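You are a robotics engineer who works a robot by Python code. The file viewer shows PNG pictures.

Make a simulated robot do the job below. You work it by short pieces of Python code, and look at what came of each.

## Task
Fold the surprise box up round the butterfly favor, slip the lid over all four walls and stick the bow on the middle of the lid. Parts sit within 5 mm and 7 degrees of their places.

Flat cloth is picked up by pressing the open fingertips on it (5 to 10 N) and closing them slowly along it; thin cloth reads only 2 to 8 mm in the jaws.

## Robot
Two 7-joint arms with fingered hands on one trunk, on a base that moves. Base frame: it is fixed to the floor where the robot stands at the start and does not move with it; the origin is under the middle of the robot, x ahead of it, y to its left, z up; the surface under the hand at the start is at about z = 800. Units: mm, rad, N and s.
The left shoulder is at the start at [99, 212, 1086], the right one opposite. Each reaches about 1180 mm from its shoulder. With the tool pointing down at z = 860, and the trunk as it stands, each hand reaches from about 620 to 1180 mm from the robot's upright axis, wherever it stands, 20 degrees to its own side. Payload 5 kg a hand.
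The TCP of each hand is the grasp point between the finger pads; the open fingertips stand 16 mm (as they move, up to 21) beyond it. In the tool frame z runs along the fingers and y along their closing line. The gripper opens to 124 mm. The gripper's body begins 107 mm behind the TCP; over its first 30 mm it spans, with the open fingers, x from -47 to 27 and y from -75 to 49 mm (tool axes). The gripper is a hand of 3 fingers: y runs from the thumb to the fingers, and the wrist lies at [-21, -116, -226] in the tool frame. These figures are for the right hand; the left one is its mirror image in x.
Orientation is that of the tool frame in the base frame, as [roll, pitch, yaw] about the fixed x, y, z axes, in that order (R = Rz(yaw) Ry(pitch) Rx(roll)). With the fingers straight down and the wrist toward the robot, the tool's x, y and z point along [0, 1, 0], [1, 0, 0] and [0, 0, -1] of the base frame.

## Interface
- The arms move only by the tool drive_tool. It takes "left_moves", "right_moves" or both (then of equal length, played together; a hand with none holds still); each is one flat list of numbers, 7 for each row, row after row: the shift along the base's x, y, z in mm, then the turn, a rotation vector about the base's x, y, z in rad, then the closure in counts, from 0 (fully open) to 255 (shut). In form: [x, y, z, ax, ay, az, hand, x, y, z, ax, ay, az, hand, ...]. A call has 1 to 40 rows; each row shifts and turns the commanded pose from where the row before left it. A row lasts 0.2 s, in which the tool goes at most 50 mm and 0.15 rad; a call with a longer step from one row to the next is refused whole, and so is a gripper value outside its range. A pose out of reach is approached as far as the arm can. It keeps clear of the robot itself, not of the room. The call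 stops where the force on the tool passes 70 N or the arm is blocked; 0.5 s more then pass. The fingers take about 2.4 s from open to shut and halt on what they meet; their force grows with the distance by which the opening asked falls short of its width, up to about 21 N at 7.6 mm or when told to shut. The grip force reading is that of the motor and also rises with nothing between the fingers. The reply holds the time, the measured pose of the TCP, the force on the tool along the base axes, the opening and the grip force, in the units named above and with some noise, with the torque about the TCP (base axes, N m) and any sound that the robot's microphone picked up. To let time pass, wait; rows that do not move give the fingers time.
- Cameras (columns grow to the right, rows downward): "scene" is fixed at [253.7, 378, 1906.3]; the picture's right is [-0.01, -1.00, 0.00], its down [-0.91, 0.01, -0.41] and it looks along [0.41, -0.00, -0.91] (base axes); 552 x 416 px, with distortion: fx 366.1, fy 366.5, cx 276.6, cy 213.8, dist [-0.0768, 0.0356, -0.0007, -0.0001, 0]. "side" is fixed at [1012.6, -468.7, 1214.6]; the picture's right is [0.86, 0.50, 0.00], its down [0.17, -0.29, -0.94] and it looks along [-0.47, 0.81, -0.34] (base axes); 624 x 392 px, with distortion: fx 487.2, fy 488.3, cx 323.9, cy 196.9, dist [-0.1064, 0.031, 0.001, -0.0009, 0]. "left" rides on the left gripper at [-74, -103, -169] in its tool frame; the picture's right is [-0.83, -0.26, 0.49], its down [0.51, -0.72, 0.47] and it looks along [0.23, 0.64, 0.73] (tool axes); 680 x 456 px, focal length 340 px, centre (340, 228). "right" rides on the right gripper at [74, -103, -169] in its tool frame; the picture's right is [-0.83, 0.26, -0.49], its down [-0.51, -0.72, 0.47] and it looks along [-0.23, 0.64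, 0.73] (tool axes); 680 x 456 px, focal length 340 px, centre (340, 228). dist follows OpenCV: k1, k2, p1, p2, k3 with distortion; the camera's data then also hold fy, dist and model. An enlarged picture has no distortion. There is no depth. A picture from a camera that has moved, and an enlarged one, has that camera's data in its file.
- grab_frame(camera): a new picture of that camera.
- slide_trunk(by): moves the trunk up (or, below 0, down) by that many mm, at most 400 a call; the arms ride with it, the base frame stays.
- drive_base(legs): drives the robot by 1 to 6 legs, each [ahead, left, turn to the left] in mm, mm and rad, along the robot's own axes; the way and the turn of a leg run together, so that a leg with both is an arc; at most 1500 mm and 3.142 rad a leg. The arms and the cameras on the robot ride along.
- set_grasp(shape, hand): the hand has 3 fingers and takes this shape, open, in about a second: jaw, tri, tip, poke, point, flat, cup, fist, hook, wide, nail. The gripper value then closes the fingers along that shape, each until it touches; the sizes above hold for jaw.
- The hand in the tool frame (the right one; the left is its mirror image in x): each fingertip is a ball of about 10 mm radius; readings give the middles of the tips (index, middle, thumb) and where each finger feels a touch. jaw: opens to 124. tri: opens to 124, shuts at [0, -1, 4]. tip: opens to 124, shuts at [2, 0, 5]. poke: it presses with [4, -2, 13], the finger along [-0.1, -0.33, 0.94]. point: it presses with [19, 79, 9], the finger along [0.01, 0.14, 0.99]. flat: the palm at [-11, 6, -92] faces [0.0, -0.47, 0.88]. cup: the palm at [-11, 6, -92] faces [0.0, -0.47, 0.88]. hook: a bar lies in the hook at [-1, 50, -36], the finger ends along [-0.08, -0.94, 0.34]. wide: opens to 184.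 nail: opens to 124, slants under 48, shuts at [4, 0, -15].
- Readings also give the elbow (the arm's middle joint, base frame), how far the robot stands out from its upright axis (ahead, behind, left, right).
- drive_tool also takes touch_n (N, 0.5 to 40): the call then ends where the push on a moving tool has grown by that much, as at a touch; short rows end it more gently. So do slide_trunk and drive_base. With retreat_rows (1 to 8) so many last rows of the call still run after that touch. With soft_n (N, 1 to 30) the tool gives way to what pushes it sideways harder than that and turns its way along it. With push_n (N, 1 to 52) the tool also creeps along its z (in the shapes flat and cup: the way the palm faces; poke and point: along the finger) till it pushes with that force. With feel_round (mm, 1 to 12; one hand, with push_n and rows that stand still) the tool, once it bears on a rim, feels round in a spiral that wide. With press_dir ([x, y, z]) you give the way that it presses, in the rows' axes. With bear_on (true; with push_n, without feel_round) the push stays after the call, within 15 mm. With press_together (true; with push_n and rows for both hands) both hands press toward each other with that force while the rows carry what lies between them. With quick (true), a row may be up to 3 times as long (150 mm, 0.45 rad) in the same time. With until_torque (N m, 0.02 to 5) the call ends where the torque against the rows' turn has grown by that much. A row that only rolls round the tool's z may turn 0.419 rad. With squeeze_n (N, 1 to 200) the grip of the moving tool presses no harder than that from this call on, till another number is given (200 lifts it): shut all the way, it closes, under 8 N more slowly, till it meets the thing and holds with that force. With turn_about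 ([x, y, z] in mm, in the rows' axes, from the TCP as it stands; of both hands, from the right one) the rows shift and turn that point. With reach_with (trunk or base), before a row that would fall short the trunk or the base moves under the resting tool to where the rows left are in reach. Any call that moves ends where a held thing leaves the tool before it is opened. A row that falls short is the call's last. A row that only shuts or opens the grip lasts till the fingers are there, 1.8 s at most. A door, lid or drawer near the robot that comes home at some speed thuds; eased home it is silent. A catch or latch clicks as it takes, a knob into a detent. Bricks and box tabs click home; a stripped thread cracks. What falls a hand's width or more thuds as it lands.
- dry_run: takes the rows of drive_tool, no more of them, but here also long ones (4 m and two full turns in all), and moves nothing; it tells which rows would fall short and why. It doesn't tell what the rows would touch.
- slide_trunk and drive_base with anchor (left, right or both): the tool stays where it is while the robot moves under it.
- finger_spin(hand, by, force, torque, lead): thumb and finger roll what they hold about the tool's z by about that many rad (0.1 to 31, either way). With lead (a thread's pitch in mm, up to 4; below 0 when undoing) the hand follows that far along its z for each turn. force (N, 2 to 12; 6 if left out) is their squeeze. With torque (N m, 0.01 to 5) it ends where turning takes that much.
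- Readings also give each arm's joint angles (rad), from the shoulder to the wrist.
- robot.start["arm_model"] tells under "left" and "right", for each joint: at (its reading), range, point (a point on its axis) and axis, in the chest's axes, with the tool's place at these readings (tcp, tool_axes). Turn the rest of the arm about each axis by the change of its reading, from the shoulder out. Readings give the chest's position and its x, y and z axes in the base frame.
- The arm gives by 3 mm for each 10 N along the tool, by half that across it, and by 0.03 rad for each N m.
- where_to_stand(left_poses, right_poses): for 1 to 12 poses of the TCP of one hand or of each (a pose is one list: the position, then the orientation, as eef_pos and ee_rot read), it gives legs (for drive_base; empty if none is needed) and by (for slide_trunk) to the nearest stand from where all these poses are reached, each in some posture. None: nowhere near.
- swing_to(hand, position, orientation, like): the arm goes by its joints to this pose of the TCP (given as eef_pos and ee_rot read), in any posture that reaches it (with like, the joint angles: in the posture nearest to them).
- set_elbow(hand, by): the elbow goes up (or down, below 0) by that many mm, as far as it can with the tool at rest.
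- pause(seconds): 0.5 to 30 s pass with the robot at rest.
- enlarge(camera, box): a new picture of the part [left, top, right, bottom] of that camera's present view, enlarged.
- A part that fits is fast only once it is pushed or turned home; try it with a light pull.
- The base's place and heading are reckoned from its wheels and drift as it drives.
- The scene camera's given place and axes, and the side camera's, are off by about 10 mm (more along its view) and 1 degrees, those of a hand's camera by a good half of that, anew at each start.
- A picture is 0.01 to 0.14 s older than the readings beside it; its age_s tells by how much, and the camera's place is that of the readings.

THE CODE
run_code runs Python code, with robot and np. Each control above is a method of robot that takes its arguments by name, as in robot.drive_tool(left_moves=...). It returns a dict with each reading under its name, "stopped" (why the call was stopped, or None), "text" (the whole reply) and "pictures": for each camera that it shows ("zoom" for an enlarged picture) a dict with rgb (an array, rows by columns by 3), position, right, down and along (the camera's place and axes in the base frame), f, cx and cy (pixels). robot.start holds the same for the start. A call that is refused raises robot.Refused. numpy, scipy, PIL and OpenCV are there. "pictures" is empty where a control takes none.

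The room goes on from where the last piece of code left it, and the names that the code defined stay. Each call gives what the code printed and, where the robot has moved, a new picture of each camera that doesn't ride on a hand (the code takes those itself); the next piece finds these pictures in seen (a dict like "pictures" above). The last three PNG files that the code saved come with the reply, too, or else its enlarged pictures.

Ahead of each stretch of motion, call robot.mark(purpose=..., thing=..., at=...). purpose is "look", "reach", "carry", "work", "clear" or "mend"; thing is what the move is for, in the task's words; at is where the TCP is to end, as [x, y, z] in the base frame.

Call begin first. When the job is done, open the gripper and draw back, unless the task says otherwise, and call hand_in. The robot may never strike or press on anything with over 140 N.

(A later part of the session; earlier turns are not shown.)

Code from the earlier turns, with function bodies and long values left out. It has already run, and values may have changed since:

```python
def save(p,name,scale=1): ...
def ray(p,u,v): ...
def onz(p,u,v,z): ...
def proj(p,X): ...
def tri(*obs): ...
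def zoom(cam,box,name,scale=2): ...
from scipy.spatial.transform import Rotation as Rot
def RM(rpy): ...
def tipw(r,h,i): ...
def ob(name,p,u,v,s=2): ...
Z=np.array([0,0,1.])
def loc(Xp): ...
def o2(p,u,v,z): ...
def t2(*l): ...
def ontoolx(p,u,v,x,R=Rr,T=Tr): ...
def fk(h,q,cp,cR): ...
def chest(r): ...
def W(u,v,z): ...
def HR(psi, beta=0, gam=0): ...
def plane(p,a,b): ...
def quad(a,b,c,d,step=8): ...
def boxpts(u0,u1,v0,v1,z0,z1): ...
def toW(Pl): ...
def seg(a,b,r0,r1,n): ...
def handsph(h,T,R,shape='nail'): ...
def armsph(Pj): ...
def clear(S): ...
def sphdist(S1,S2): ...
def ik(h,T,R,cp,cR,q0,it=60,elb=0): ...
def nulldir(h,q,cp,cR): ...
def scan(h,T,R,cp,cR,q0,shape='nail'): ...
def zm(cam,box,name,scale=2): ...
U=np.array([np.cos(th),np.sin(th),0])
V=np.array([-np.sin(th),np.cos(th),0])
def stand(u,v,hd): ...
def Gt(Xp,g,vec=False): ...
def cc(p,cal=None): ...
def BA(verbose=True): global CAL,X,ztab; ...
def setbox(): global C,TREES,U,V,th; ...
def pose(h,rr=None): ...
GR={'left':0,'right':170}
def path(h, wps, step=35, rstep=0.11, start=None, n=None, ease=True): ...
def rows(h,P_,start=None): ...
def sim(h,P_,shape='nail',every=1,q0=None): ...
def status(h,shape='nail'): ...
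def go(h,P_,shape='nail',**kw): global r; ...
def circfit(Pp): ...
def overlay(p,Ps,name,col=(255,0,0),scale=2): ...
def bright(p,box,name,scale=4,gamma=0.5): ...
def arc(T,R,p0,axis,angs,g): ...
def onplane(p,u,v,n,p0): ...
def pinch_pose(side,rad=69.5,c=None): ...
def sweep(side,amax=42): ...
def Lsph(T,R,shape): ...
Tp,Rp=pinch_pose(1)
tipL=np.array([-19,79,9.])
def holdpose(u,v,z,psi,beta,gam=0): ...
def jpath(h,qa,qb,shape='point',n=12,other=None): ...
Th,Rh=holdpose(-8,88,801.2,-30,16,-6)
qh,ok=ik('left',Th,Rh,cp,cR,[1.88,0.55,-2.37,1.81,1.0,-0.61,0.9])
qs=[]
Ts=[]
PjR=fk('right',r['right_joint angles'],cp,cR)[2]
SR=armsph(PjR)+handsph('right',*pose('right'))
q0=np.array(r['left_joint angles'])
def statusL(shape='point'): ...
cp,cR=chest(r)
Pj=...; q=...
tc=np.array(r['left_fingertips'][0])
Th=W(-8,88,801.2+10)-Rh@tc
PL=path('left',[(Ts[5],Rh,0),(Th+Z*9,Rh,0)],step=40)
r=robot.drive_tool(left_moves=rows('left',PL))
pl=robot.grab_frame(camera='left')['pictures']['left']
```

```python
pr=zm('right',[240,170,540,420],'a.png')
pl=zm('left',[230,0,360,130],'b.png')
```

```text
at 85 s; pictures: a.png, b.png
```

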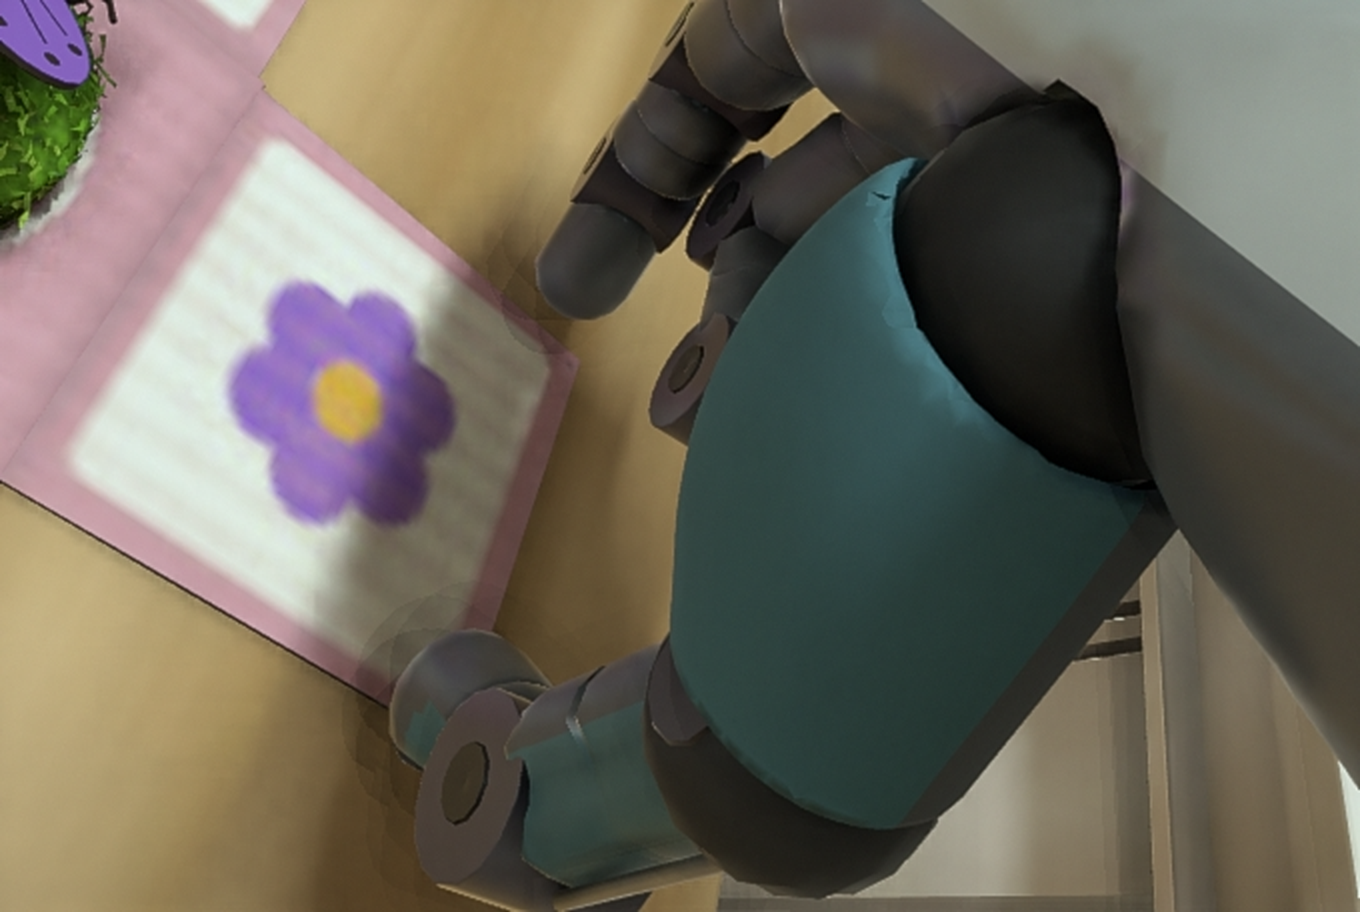

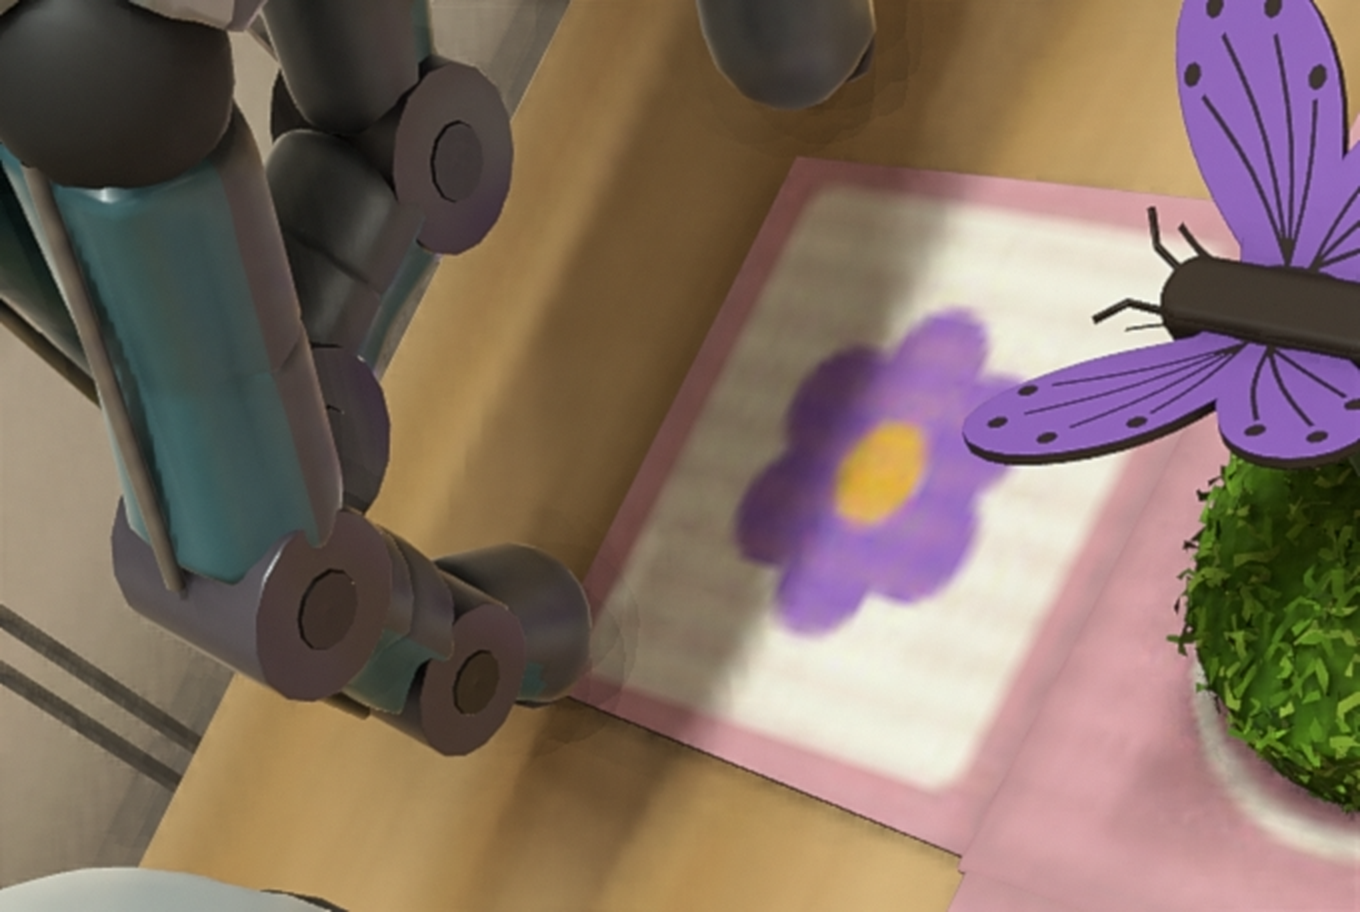

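```python
for uv in [(579,360),(263,89),(0,481),(386,706)]: print('R',uv,loc(o2(pr,*uv,801.2)))
for uv in [(797,158),(962,856),(575,697),(1205,199)]: print('L',uv,loc(o2(pl,*uv,801.2)))
T,R=pose('right'); print('TCP',loc(T))
NI=np.array([3.9,41.8,9.7]); NT=np.array([7,-44.6,8.])
print('index nail',loc(T+R@NI),'thumb nail',loc(T+R@NT))
print('target', loc(Tp+Rp@NI),loc(Tp+Rp@NT))
overlay(pl,[T+R@NI,T+R@NT],'a.png')
ps=zm('side',[510,215,580,280],'b.png'); overlay(ps,[T+R@NI,T+R@NT],'b.png')
```

```text
R (579, 360) [131.06  21.27 801.2 ]
R (263, 89) [ 46.    24.05 801.2 ]
R (0, 481) [ 46.38 -64.11 801.2 ]
R (386, 706) [117.37 -61.22 801.2 ]
L (797, 158) [136.93 -62.91 801.2 ]
L (962, 856) [ 50.26  21.97 801.2 ]
L (575, 697) [127.33  19.66 801.2 ]
L (1205, 199) [ 64.71 -66.31 801.2 ]
TCP [117.21 -21.2  821.7 ]
index nail [112.04  20.33 811.49] thumb nail [114.58 -66.09 812.73]
target [108.63  21.04 798.93] [111.34 -65.38 800.13]
at 85 s; pictures: a.png, b.png
```

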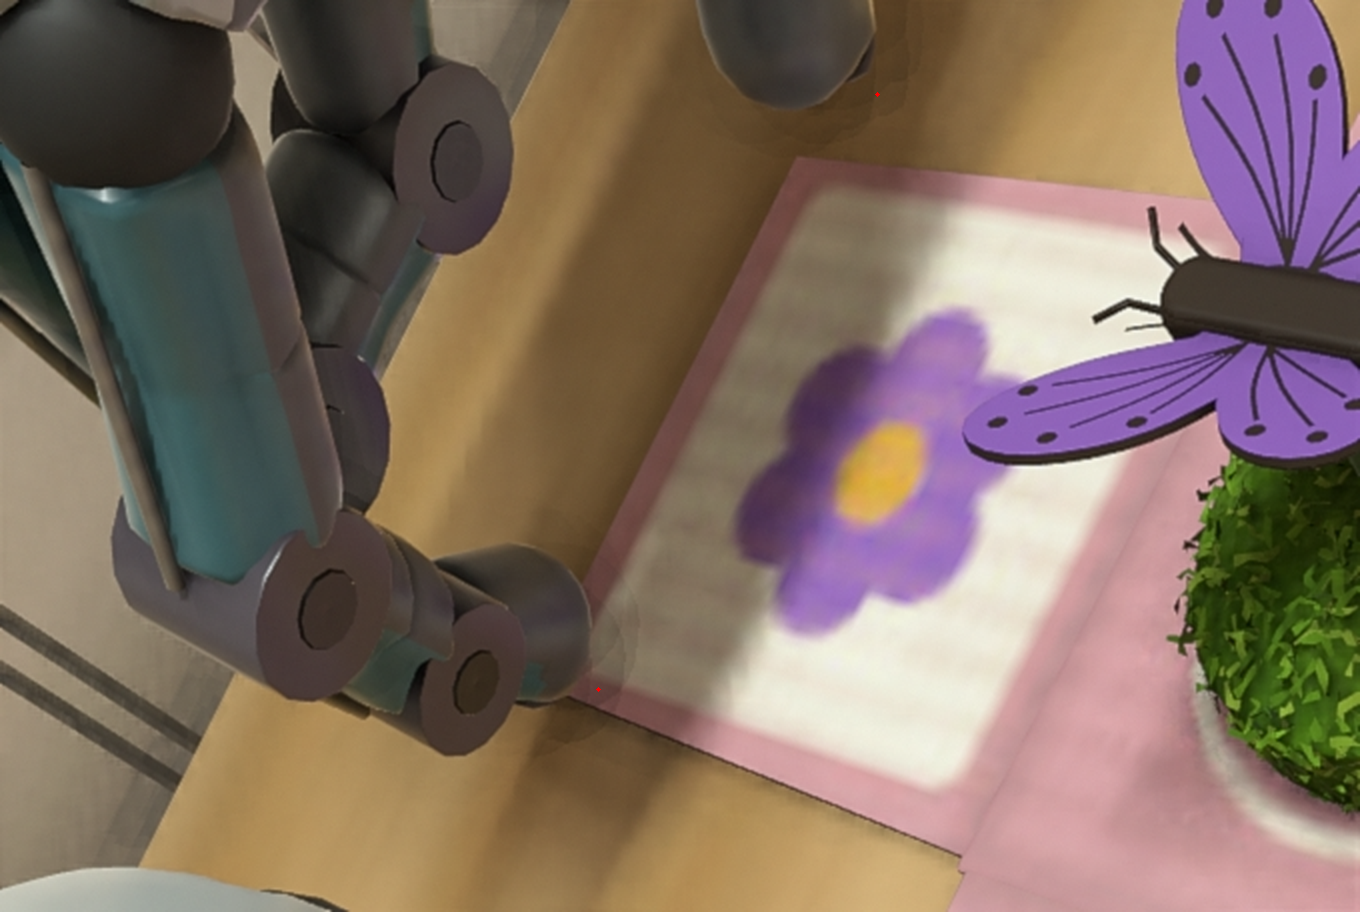

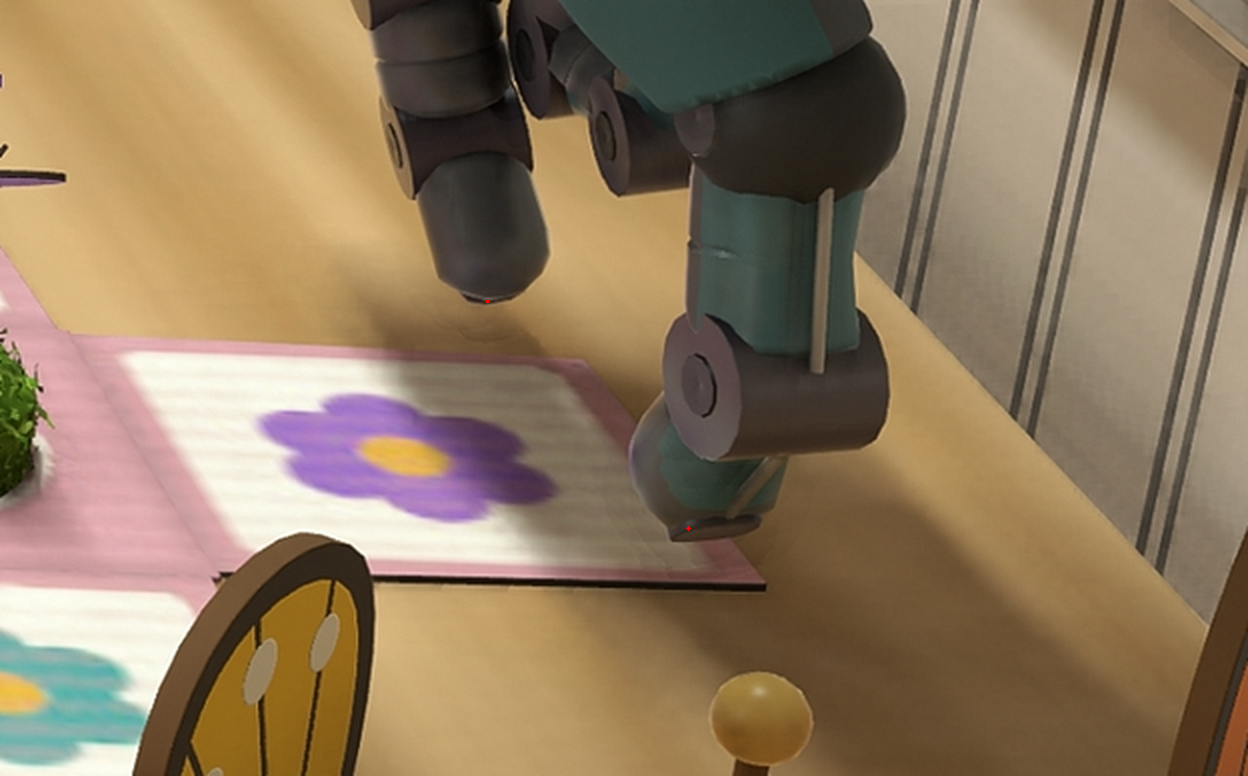

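```python
for uv in [(765,583),(375,576),(584,361),(75,335)]: print('S',uv,loc(o2(ps,*uv,801.2)))
print('thumb nail L',loc(o2(pl,862,80,812.7)),loc(o2(pl,848,83,812.7)))
print('thumb nail tri',t2((ps,672,538),(pl,862,80)))
print('corner tri',t2((ps,765,583),(pl,797,158)), t2((ps,584,361),(pr,579,360)))
pz=zm('scene',[232,145,292,200],'a.png')
pl2=zm('left',[255,0,325,47],'b.png')
pl3=zm('left',[240,75,310,122],'c.png')
```

```text
S (765, 583) [129.9  -61.15 801.2 ]
S (375, 576) [ 69.4  -64.35 801.2 ]
S (584, 361) [129.42  19.62 801.2 ]
S (75, 335) [ 45.4   22.22 801.2 ]
thumb nail L [118.37 -67.72 812.7 ] [120.58 -67.04 812.7 ]
thumb nail tri (array([986.52, 415.94, 813.  ]), array([2.6, 2.6]))
corner tri (array([1000.13,  428.01,  802.89]), array([2.2, 2.2])) (array([965.73, 503.43, 800.35]), array([0.6, 0.6]))
at 85 s; pictures: a.png, b.png, c.png
```

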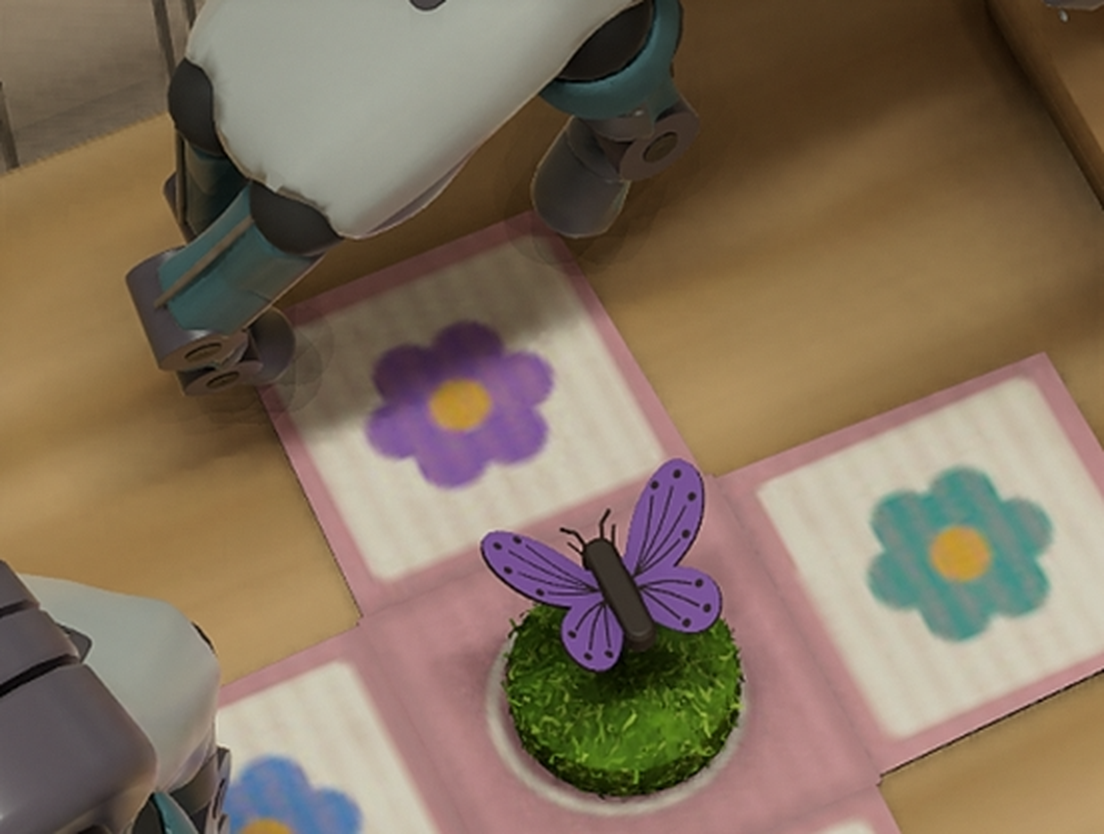

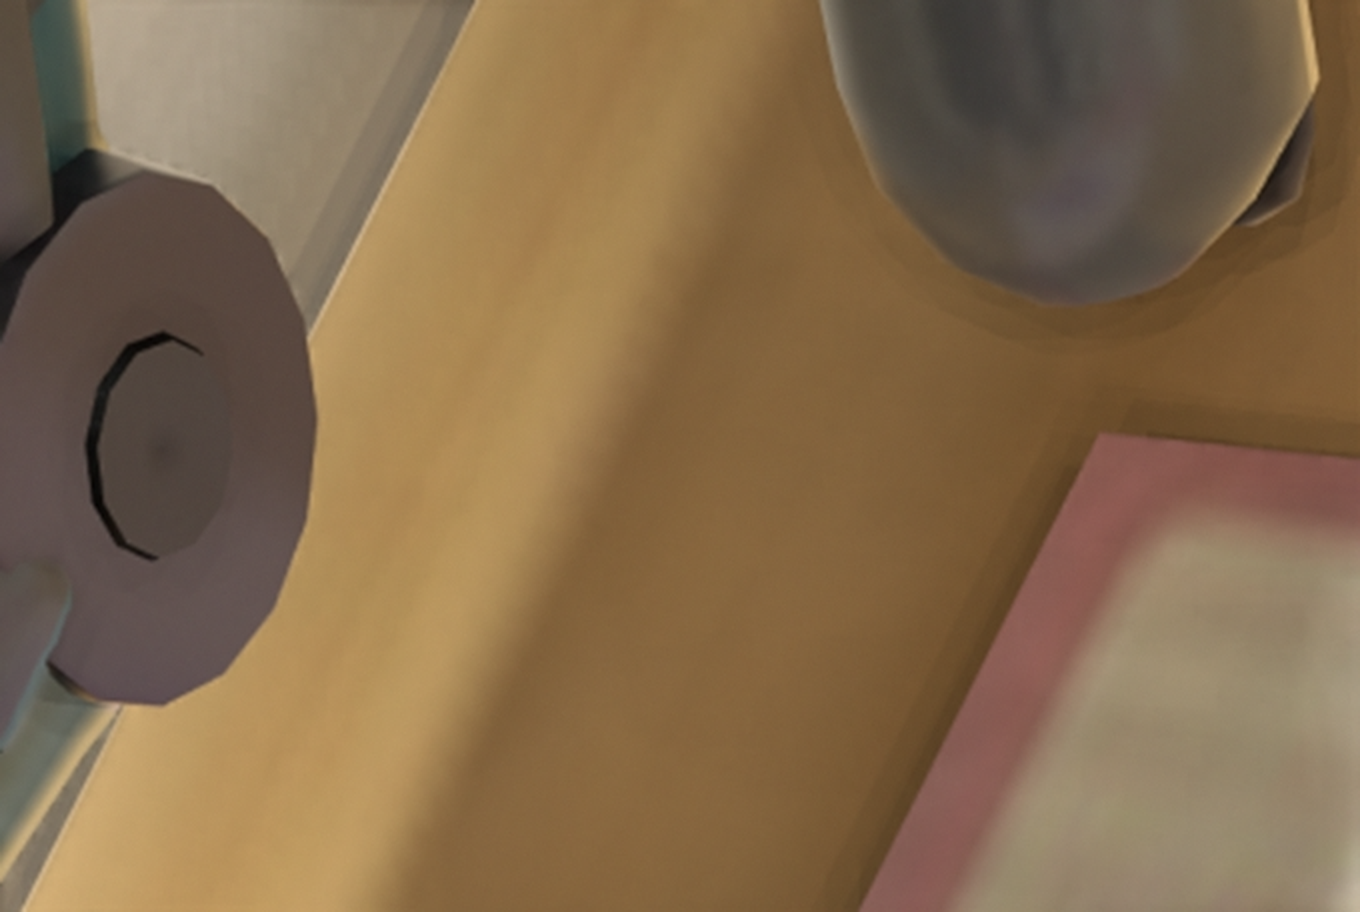

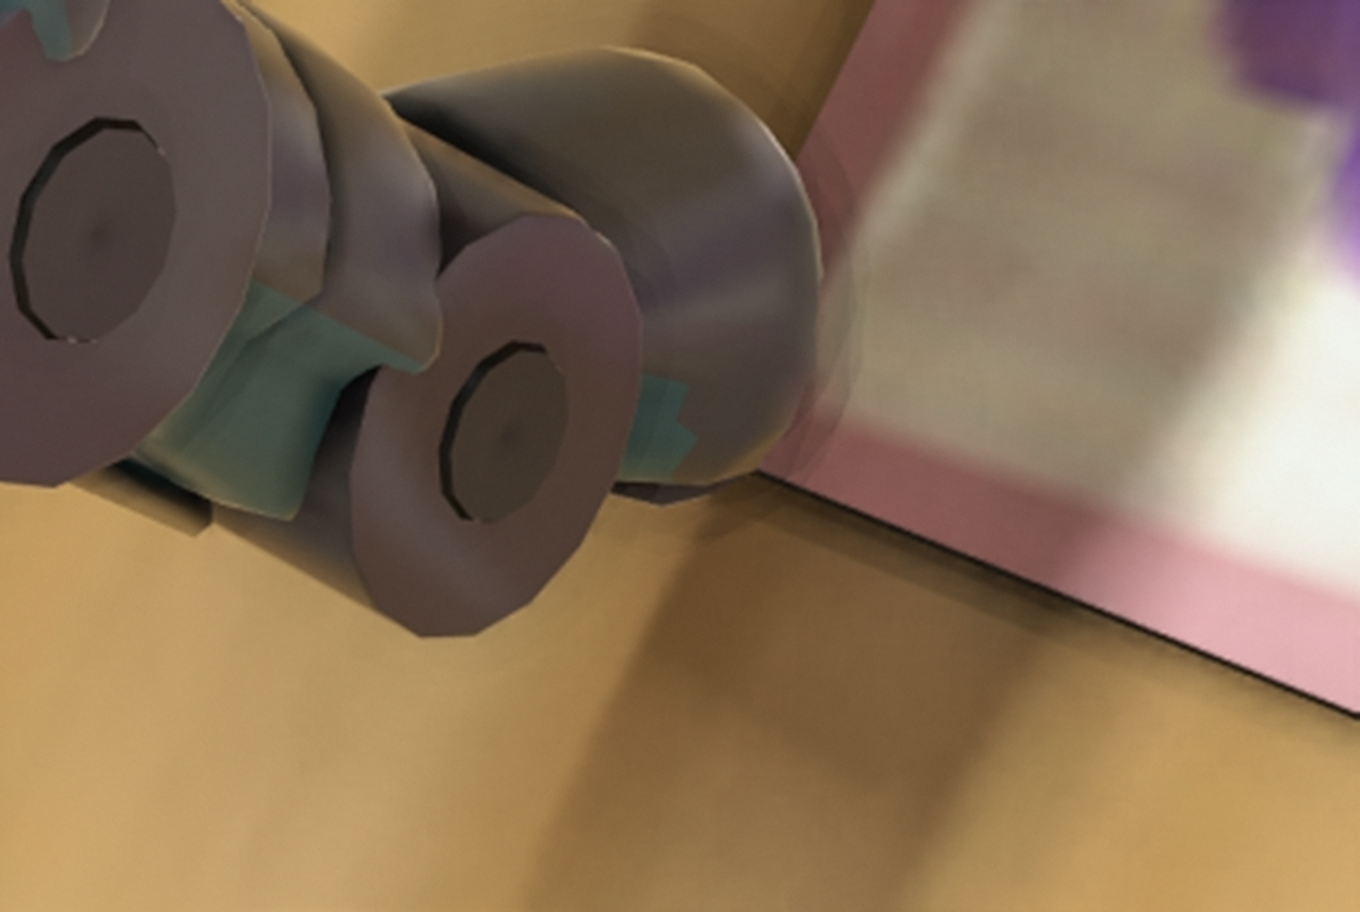

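```python
T,R=pose('right')
go('right',[(T+V*1.7-Z*6,R,124),(T+V*1.7-Z*10,R,124)],'nail')
T,R=pose('right'); print('index nail',loc(T+R@NI),'thumb nail',loc(T+R@NT))
pr=zm('right',[240,170,540,420],'a.png')
pl=zm('left',[230,0,360,130],'b.png')
ps=zm('side',[510,215,580,280],'c.png')
```

```text
right t 86.4 TCP [113.38 -19.71 811.7 ] psi 93.9 beta 0.0 gam 8.9 open 63.3 gf 0.1 F [0.2, 0.0, 0.8] None stopped None
   elbow [-163. -434. 1225.] q [1.452, 0.557, -1.775, 1.25, 1.969, -0.621, -1.143] arm {'ply': 206.0, 'sur': 303.0, 'rack': 72.0, 'stem': 742.0, 'wall': 52.0} hand {'ply': 242.0, 'sur': 212.0, 'rack': 60.0, 'stem': 613.0, 'wall': 43.0} tips [[0.7, 42.0, -2.7], [-13.1, -5.5, -55.7], [0.3, -42.7, -3.0]]
index nail [108.2   21.83 801.49] thumb nail [110.74 -64.59 802.74]
at 86 s; pictures: scene, side, a.png, b.png, c.png
```

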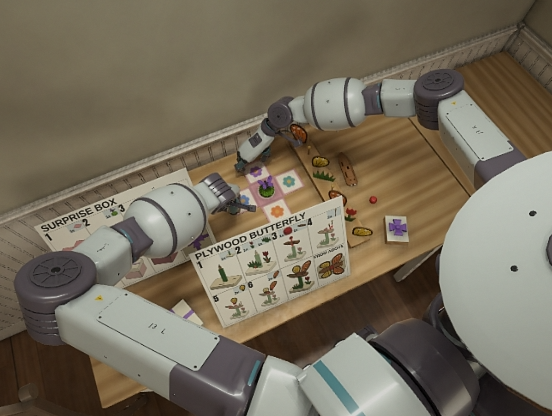

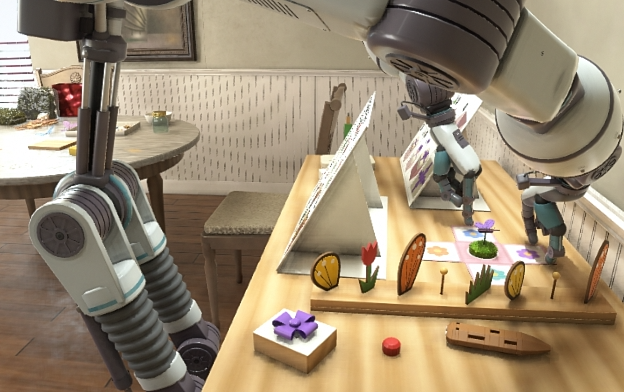

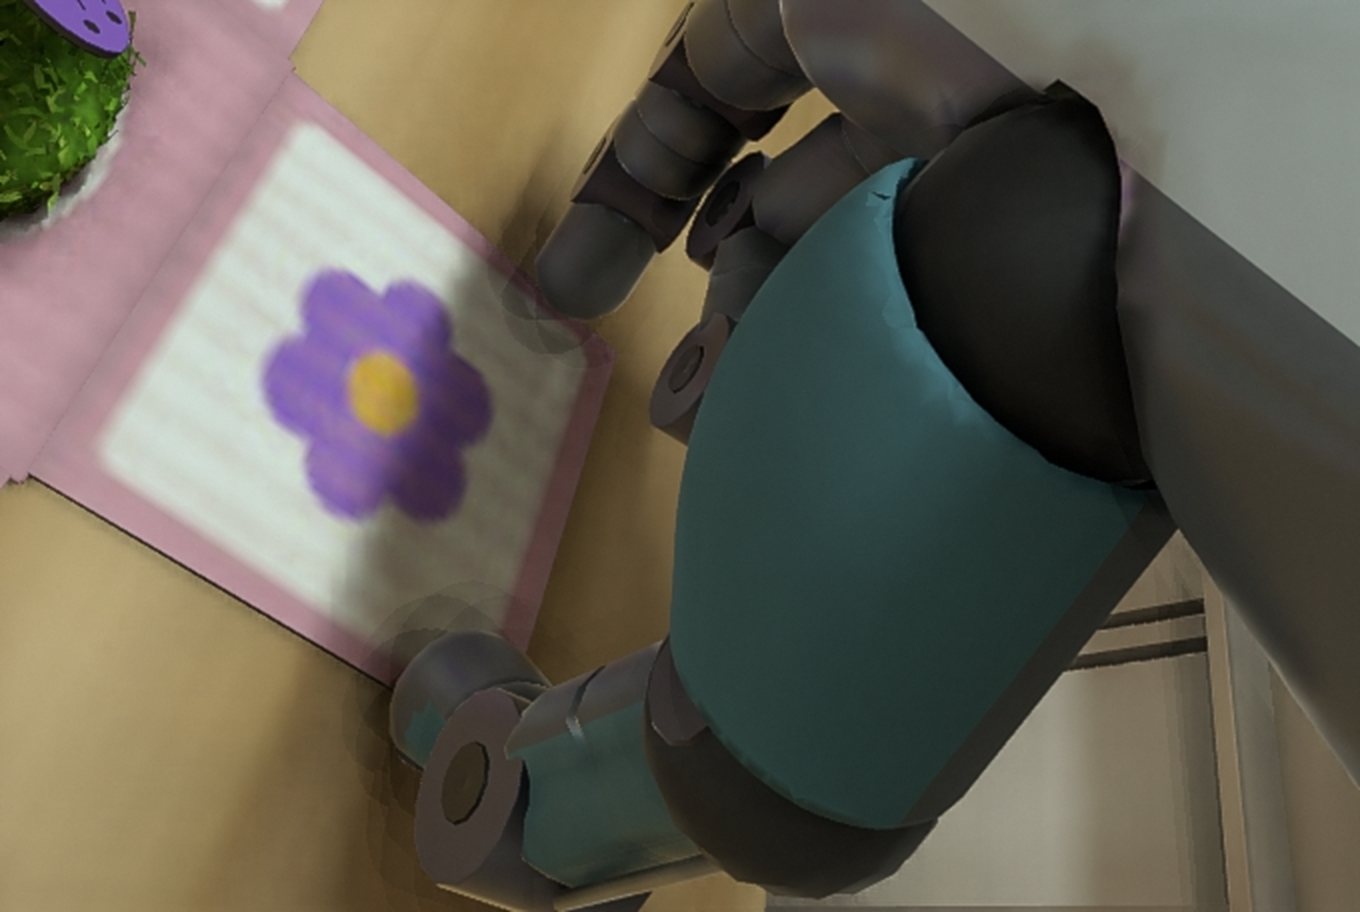

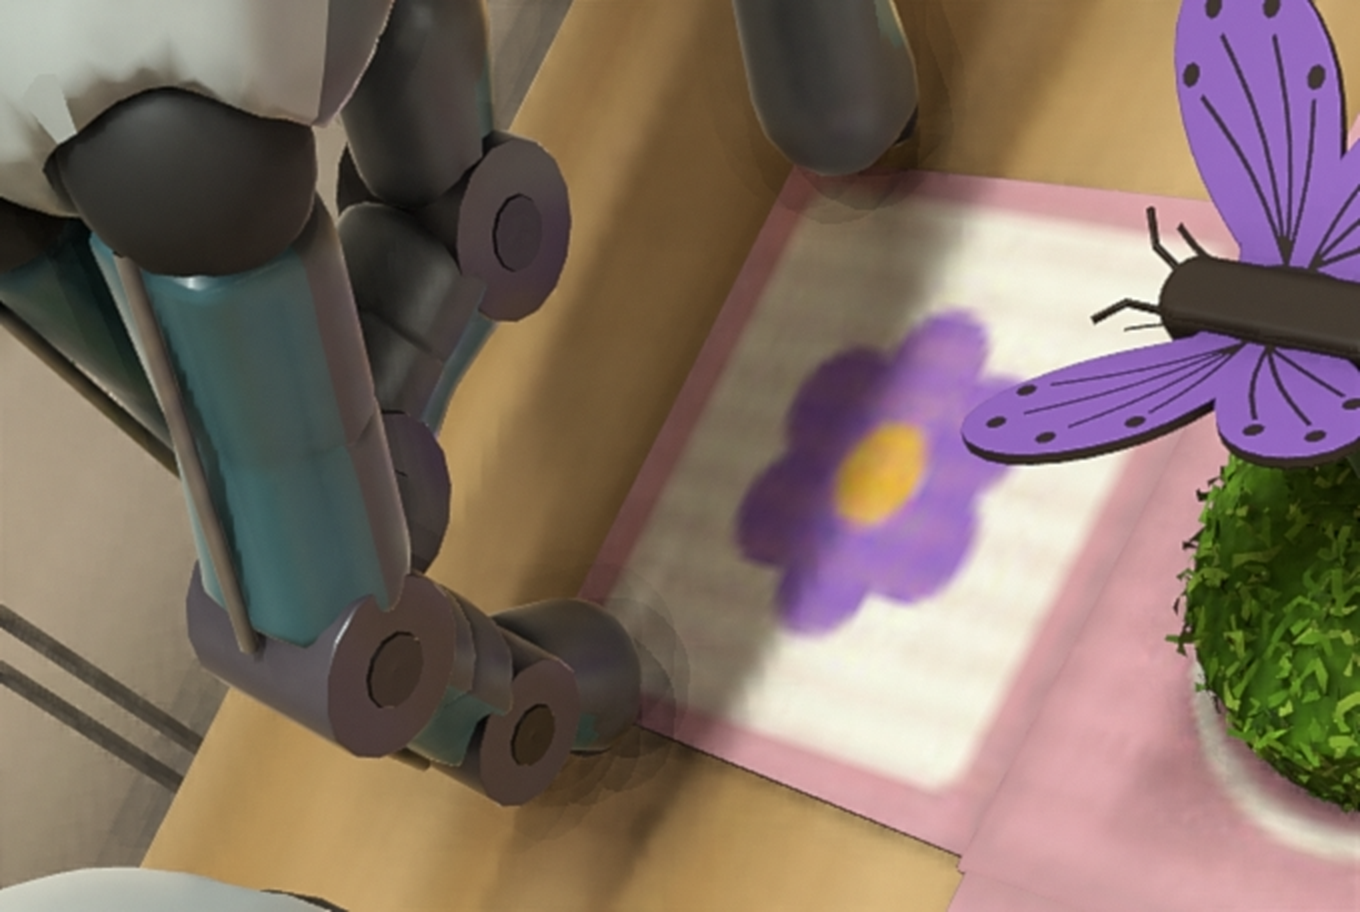

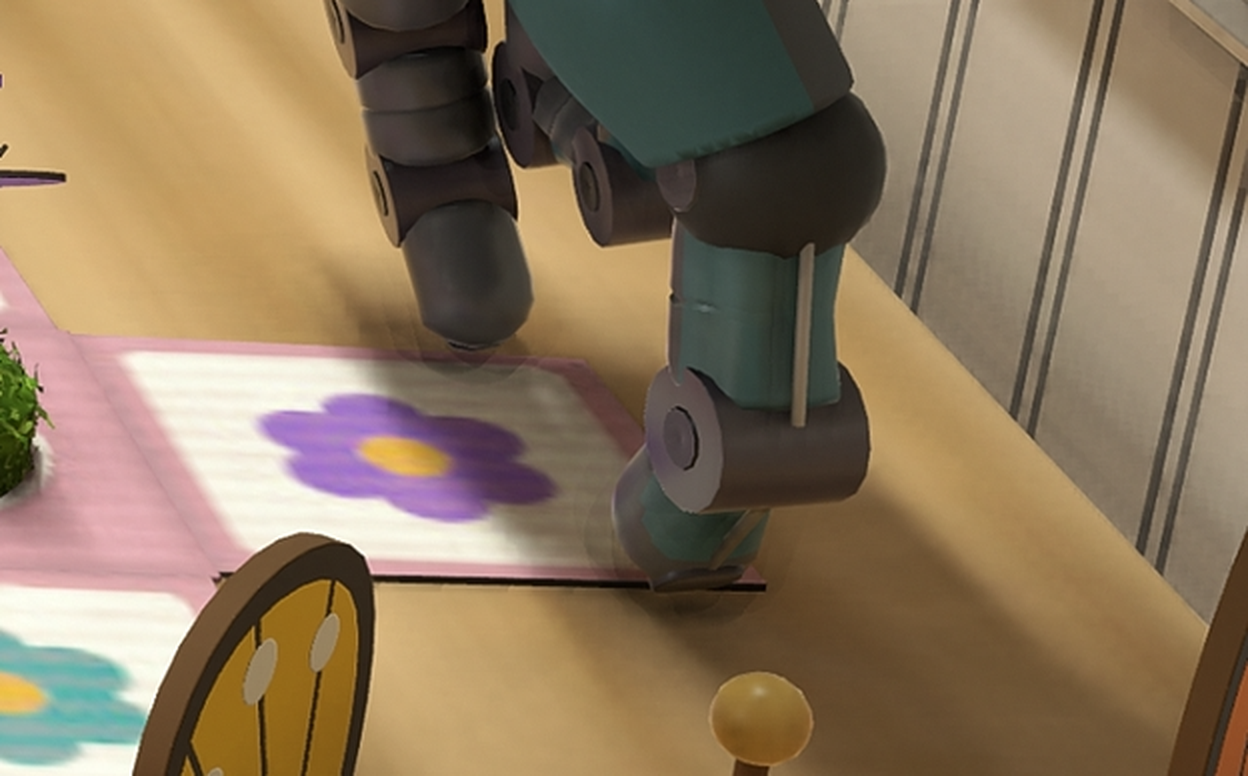

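```python
T,R=pose('right')
go('right',[(T-Z*2,R,124),(T-Z*4,R,124),(T-Z*6,R,124)],'nail',touch_n=2.5)
r=robot.drive_tool(right_moves=[0,0,0,0,0,0,124]*4,push_n=9); status('right')
T,R=pose('right'); print('index nail',loc(T+R@NI),'thumb nail',loc(T+R@NT), r['right_moment'])
pl=zm('left',[230,0,360,130],'b.png')
ps=zm('side',[510,215,580,280],'c.png')
```

```text
right t 87.5 TCP [113.41 -20.38 811.4 ] psi 93.9 beta -0.1 gam 8.9 open 63.3 gf 0.1 F [0.5, 0.0, 0.8] None stopped stopped in row 3 (right hand): the force on the tool changed by as much as was asked; the commanded pose now lies on the row's line, as far along as the tool got
   elbow [-166. -433. 1227.] q [1.449, 0.557, -1.772, 1.25, 1.967, -0.621, -1.145] arm {'ply': 205.0, 'sur': 302.0, 'rack': 72.0, 'stem': 742.0, 'wall': 53.0} hand {'ply': 242.0, 'sur': 213.0, 'rack': 59.0, 'stem': 614.0, 'wall': 43.0} tips [[0.7, 42.0, -2.7], [-13.1, -5.5, -55.7], [0.3, -42.7, -3.0]]
   ['right_touch: [[4.7, 41.7, 10.0], -, -]', "stopped in row 3 (right hand): the force on the tool changed by as much as was asked; the commanded pose now lies on the row's line, as far along as the tool got"]
right t 88.4 TCP [114.06 -19.9  810.8 ] psi 93.8 beta -0.4 gam 9.1 open 63.6 gf 0.1 F [-1.3, -0.1, 10.3] [-0.43, -0.26, 7.06] stopped None
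   elbow [-165. -431. 1218.] q [1.44, 0.557, -1.761, 1.243, 1.972, -0.623, -1.157] arm {'ply': 204.0, 'sur': 304.0, 'rack': 70.0, 'stem': 743.0, 'wall': 53.0} hand {'ply': 242.0, 'sur': 213.0, 'rack': 57.0, 'stem': 614.0, 'wall': 43.0} tips [[-0.1, 40.5, -2.2], [-13.1, -5.5, -55.7], [0.3, -42.7, -3.0]]
   ['right_touch: [[3.4, 41.8, 10.7], -, [7.7, -43.7, 9.2]]']
index nail [108.99  21.72 800.88] thumb nail [111.37 -64.72 801.5 ] [0.17, 0.14, -0.03]
at 88 s; pictures: scene, side, b.png, c.png
```

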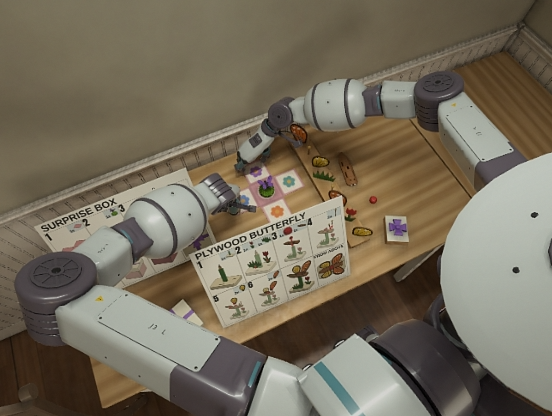

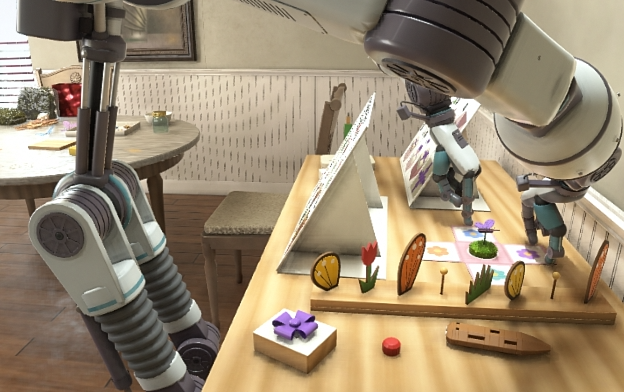

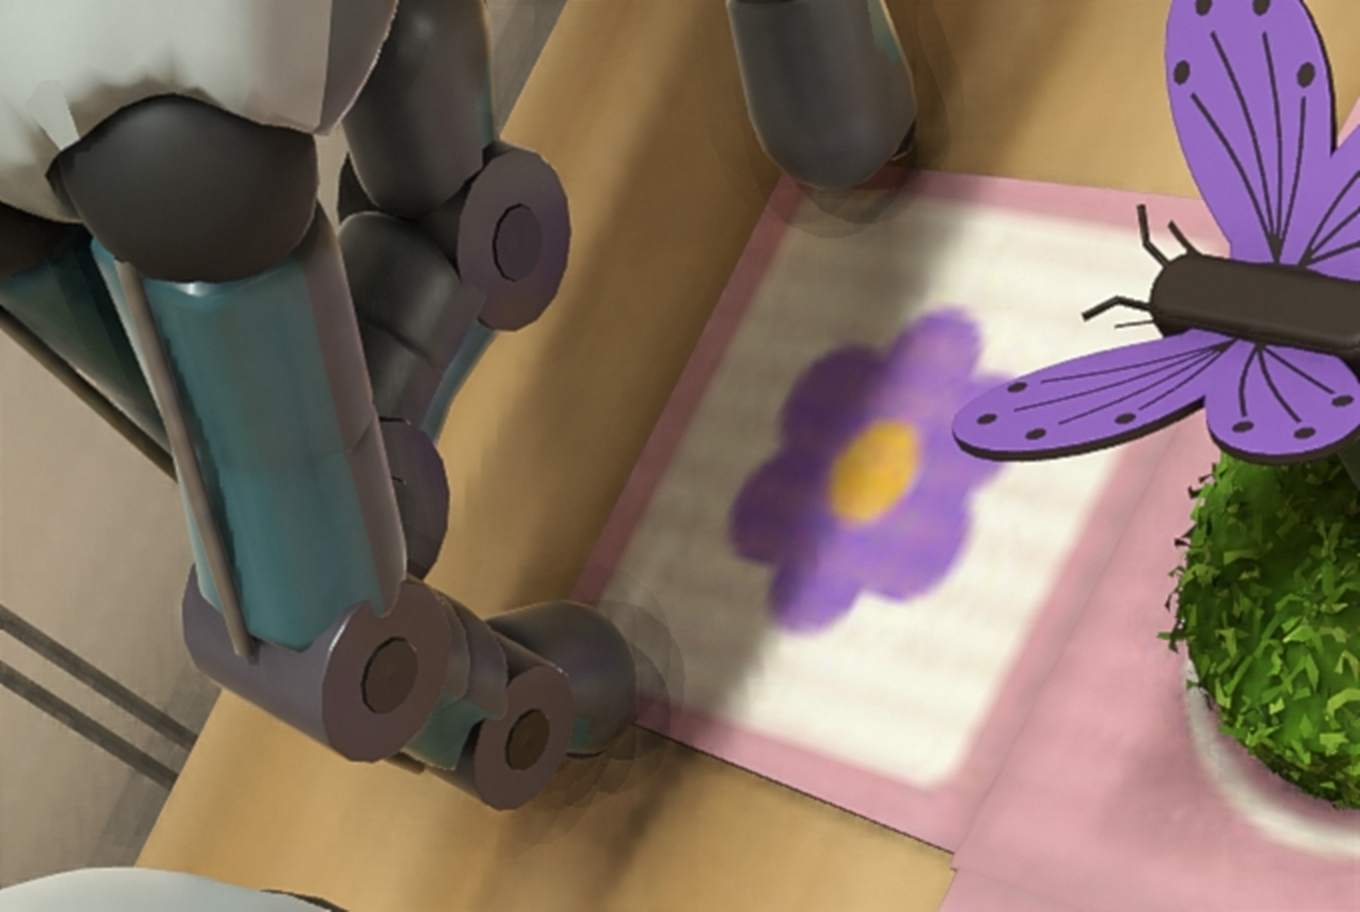

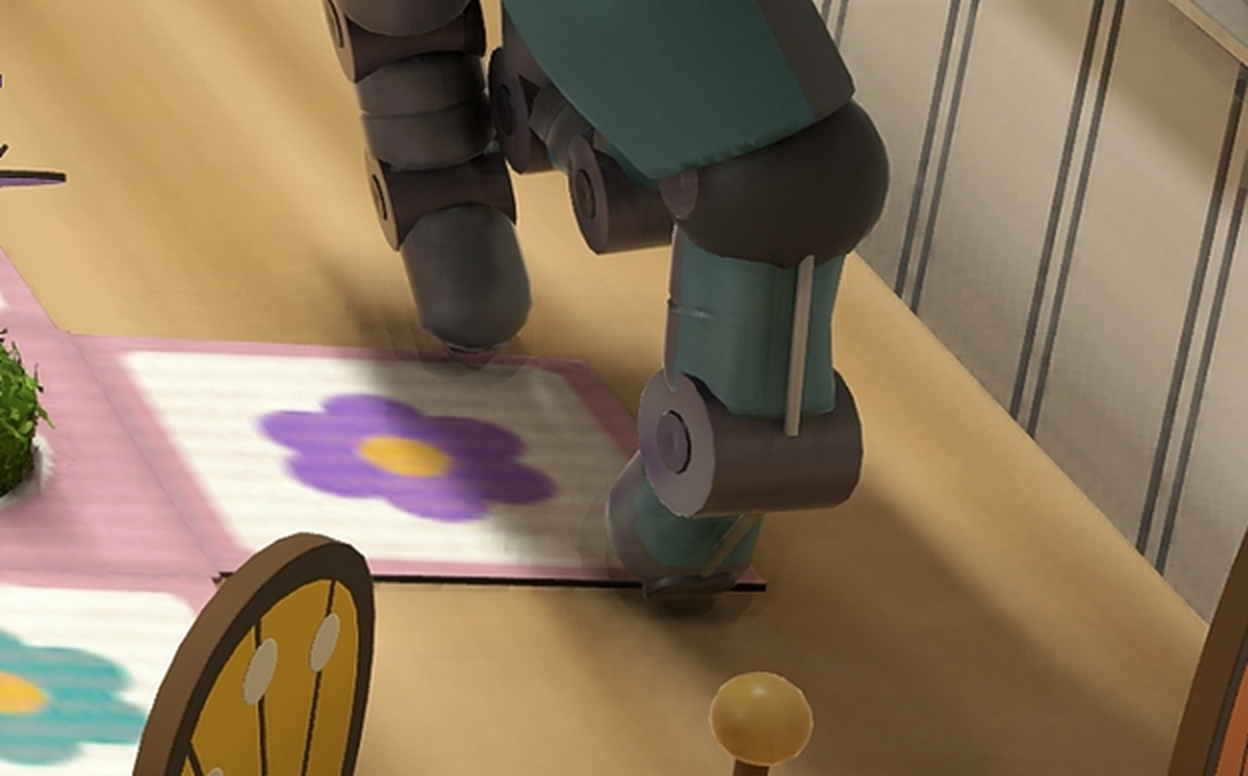

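```python
robot.mark(purpose='work',thing='surprise box (hold it down)',at=[float(x) for x in Th])
r=robot.drive_tool(left_moves=[0,0,-3,0,0,0,0]*2+[0,0,0,0,0,0,0]*4,push_n=5,bear_on=True,press_dir=[0,0,-1]); statusL(); print(loc(tipw(r,'left',0)),r.get('left_touch'))
robot.mark(purpose='reach',thing='surprise box wall',at=[float(x) for x in Tp])
d=V*0.8
r=robot.drive_tool(right_moves=[*d,0,0,0,124]*2+[0,0,0,0,0,0,124]*3,push_n=5); status('right'); print(r['left_wrist_force'])
T,R=pose('right'); print('index nail',loc(T+R@NI),'thumb nail',loc(T+R@NT), r['right_moment'])
pl=zm('left',[230,0,360,130],'b.png')
ps=zm('side',[510,215,580,280],'c.png')
```

```text
left t 90.1 TCP [-59.2  138.05 830.8 ] tip [ -4.73  86.03 799.02] psi -29.9 beta 15.7 gam -5.6 F [-0.1, -0.1, 1.4] [-0.55, 0.38, 2.18] stopped None
   elbow [-310.  463. 1326.] q [1.724, 0.637, -2.15, 1.798, 0.993, -0.749, 0.75] arm {'ply': 30.0, 'sur': 80.0, 'rack': 326.0, 'stem': 260.0, 'wall': 263.0} hand {'ply': 55.0, 'sur': 38.0, 'rack': 247.0, 'stem': 383.0, 'wall': 195.0} tips [[-18.7, 79.9, -3.4], [13.9, -9.4, -68.3], [-23.1, 36.8, -31.3]]
[ -1.56  83.11 810.68] [[-26.3, 86.3, 5.0], None, None]
right t 91.6 TCP [114.   -19.55 811.  ] psi 93.9 beta -0.2 gam 9.2 open 63.7 gf 0.0 F [0.6, -1.6, 5.2] [0.86, -1.33, 5.52] stopped None
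   elbow [-169. -431. 1224.] q [1.443, 0.555, -1.765, 1.244, 1.967, -0.621, -1.148] arm {'ply': 204.0, 'sur': 303.0, 'rack': 71.0, 'stem': 742.0, 'wall': 53.0} hand {'ply': 242.0, 'sur': 213.0, 'rack': 58.0, 'stem': 613.0, 'wall': 43.0} tips [[-0.1, 40.5, -2.2], [-13.1, -5.5, -55.7], [-0.8, -43.3, -3.3]]
   ['left_still pressing with: 5', 'left_touch: [[-24.7, 85.7, 7.2], -, -]', 'right_touch: [[3.6, 41.9, 10.1], -, [8.6, -43.9, 9.1]]']
[0.7, 0.8, 5.4]
index nail [108.88  22.04 800.95] thumb nail [111.39 -64.39 801.83] [0.1, 0.05, 0.01]
at 92 s; pictures: scene, side, b.png, c.png
```

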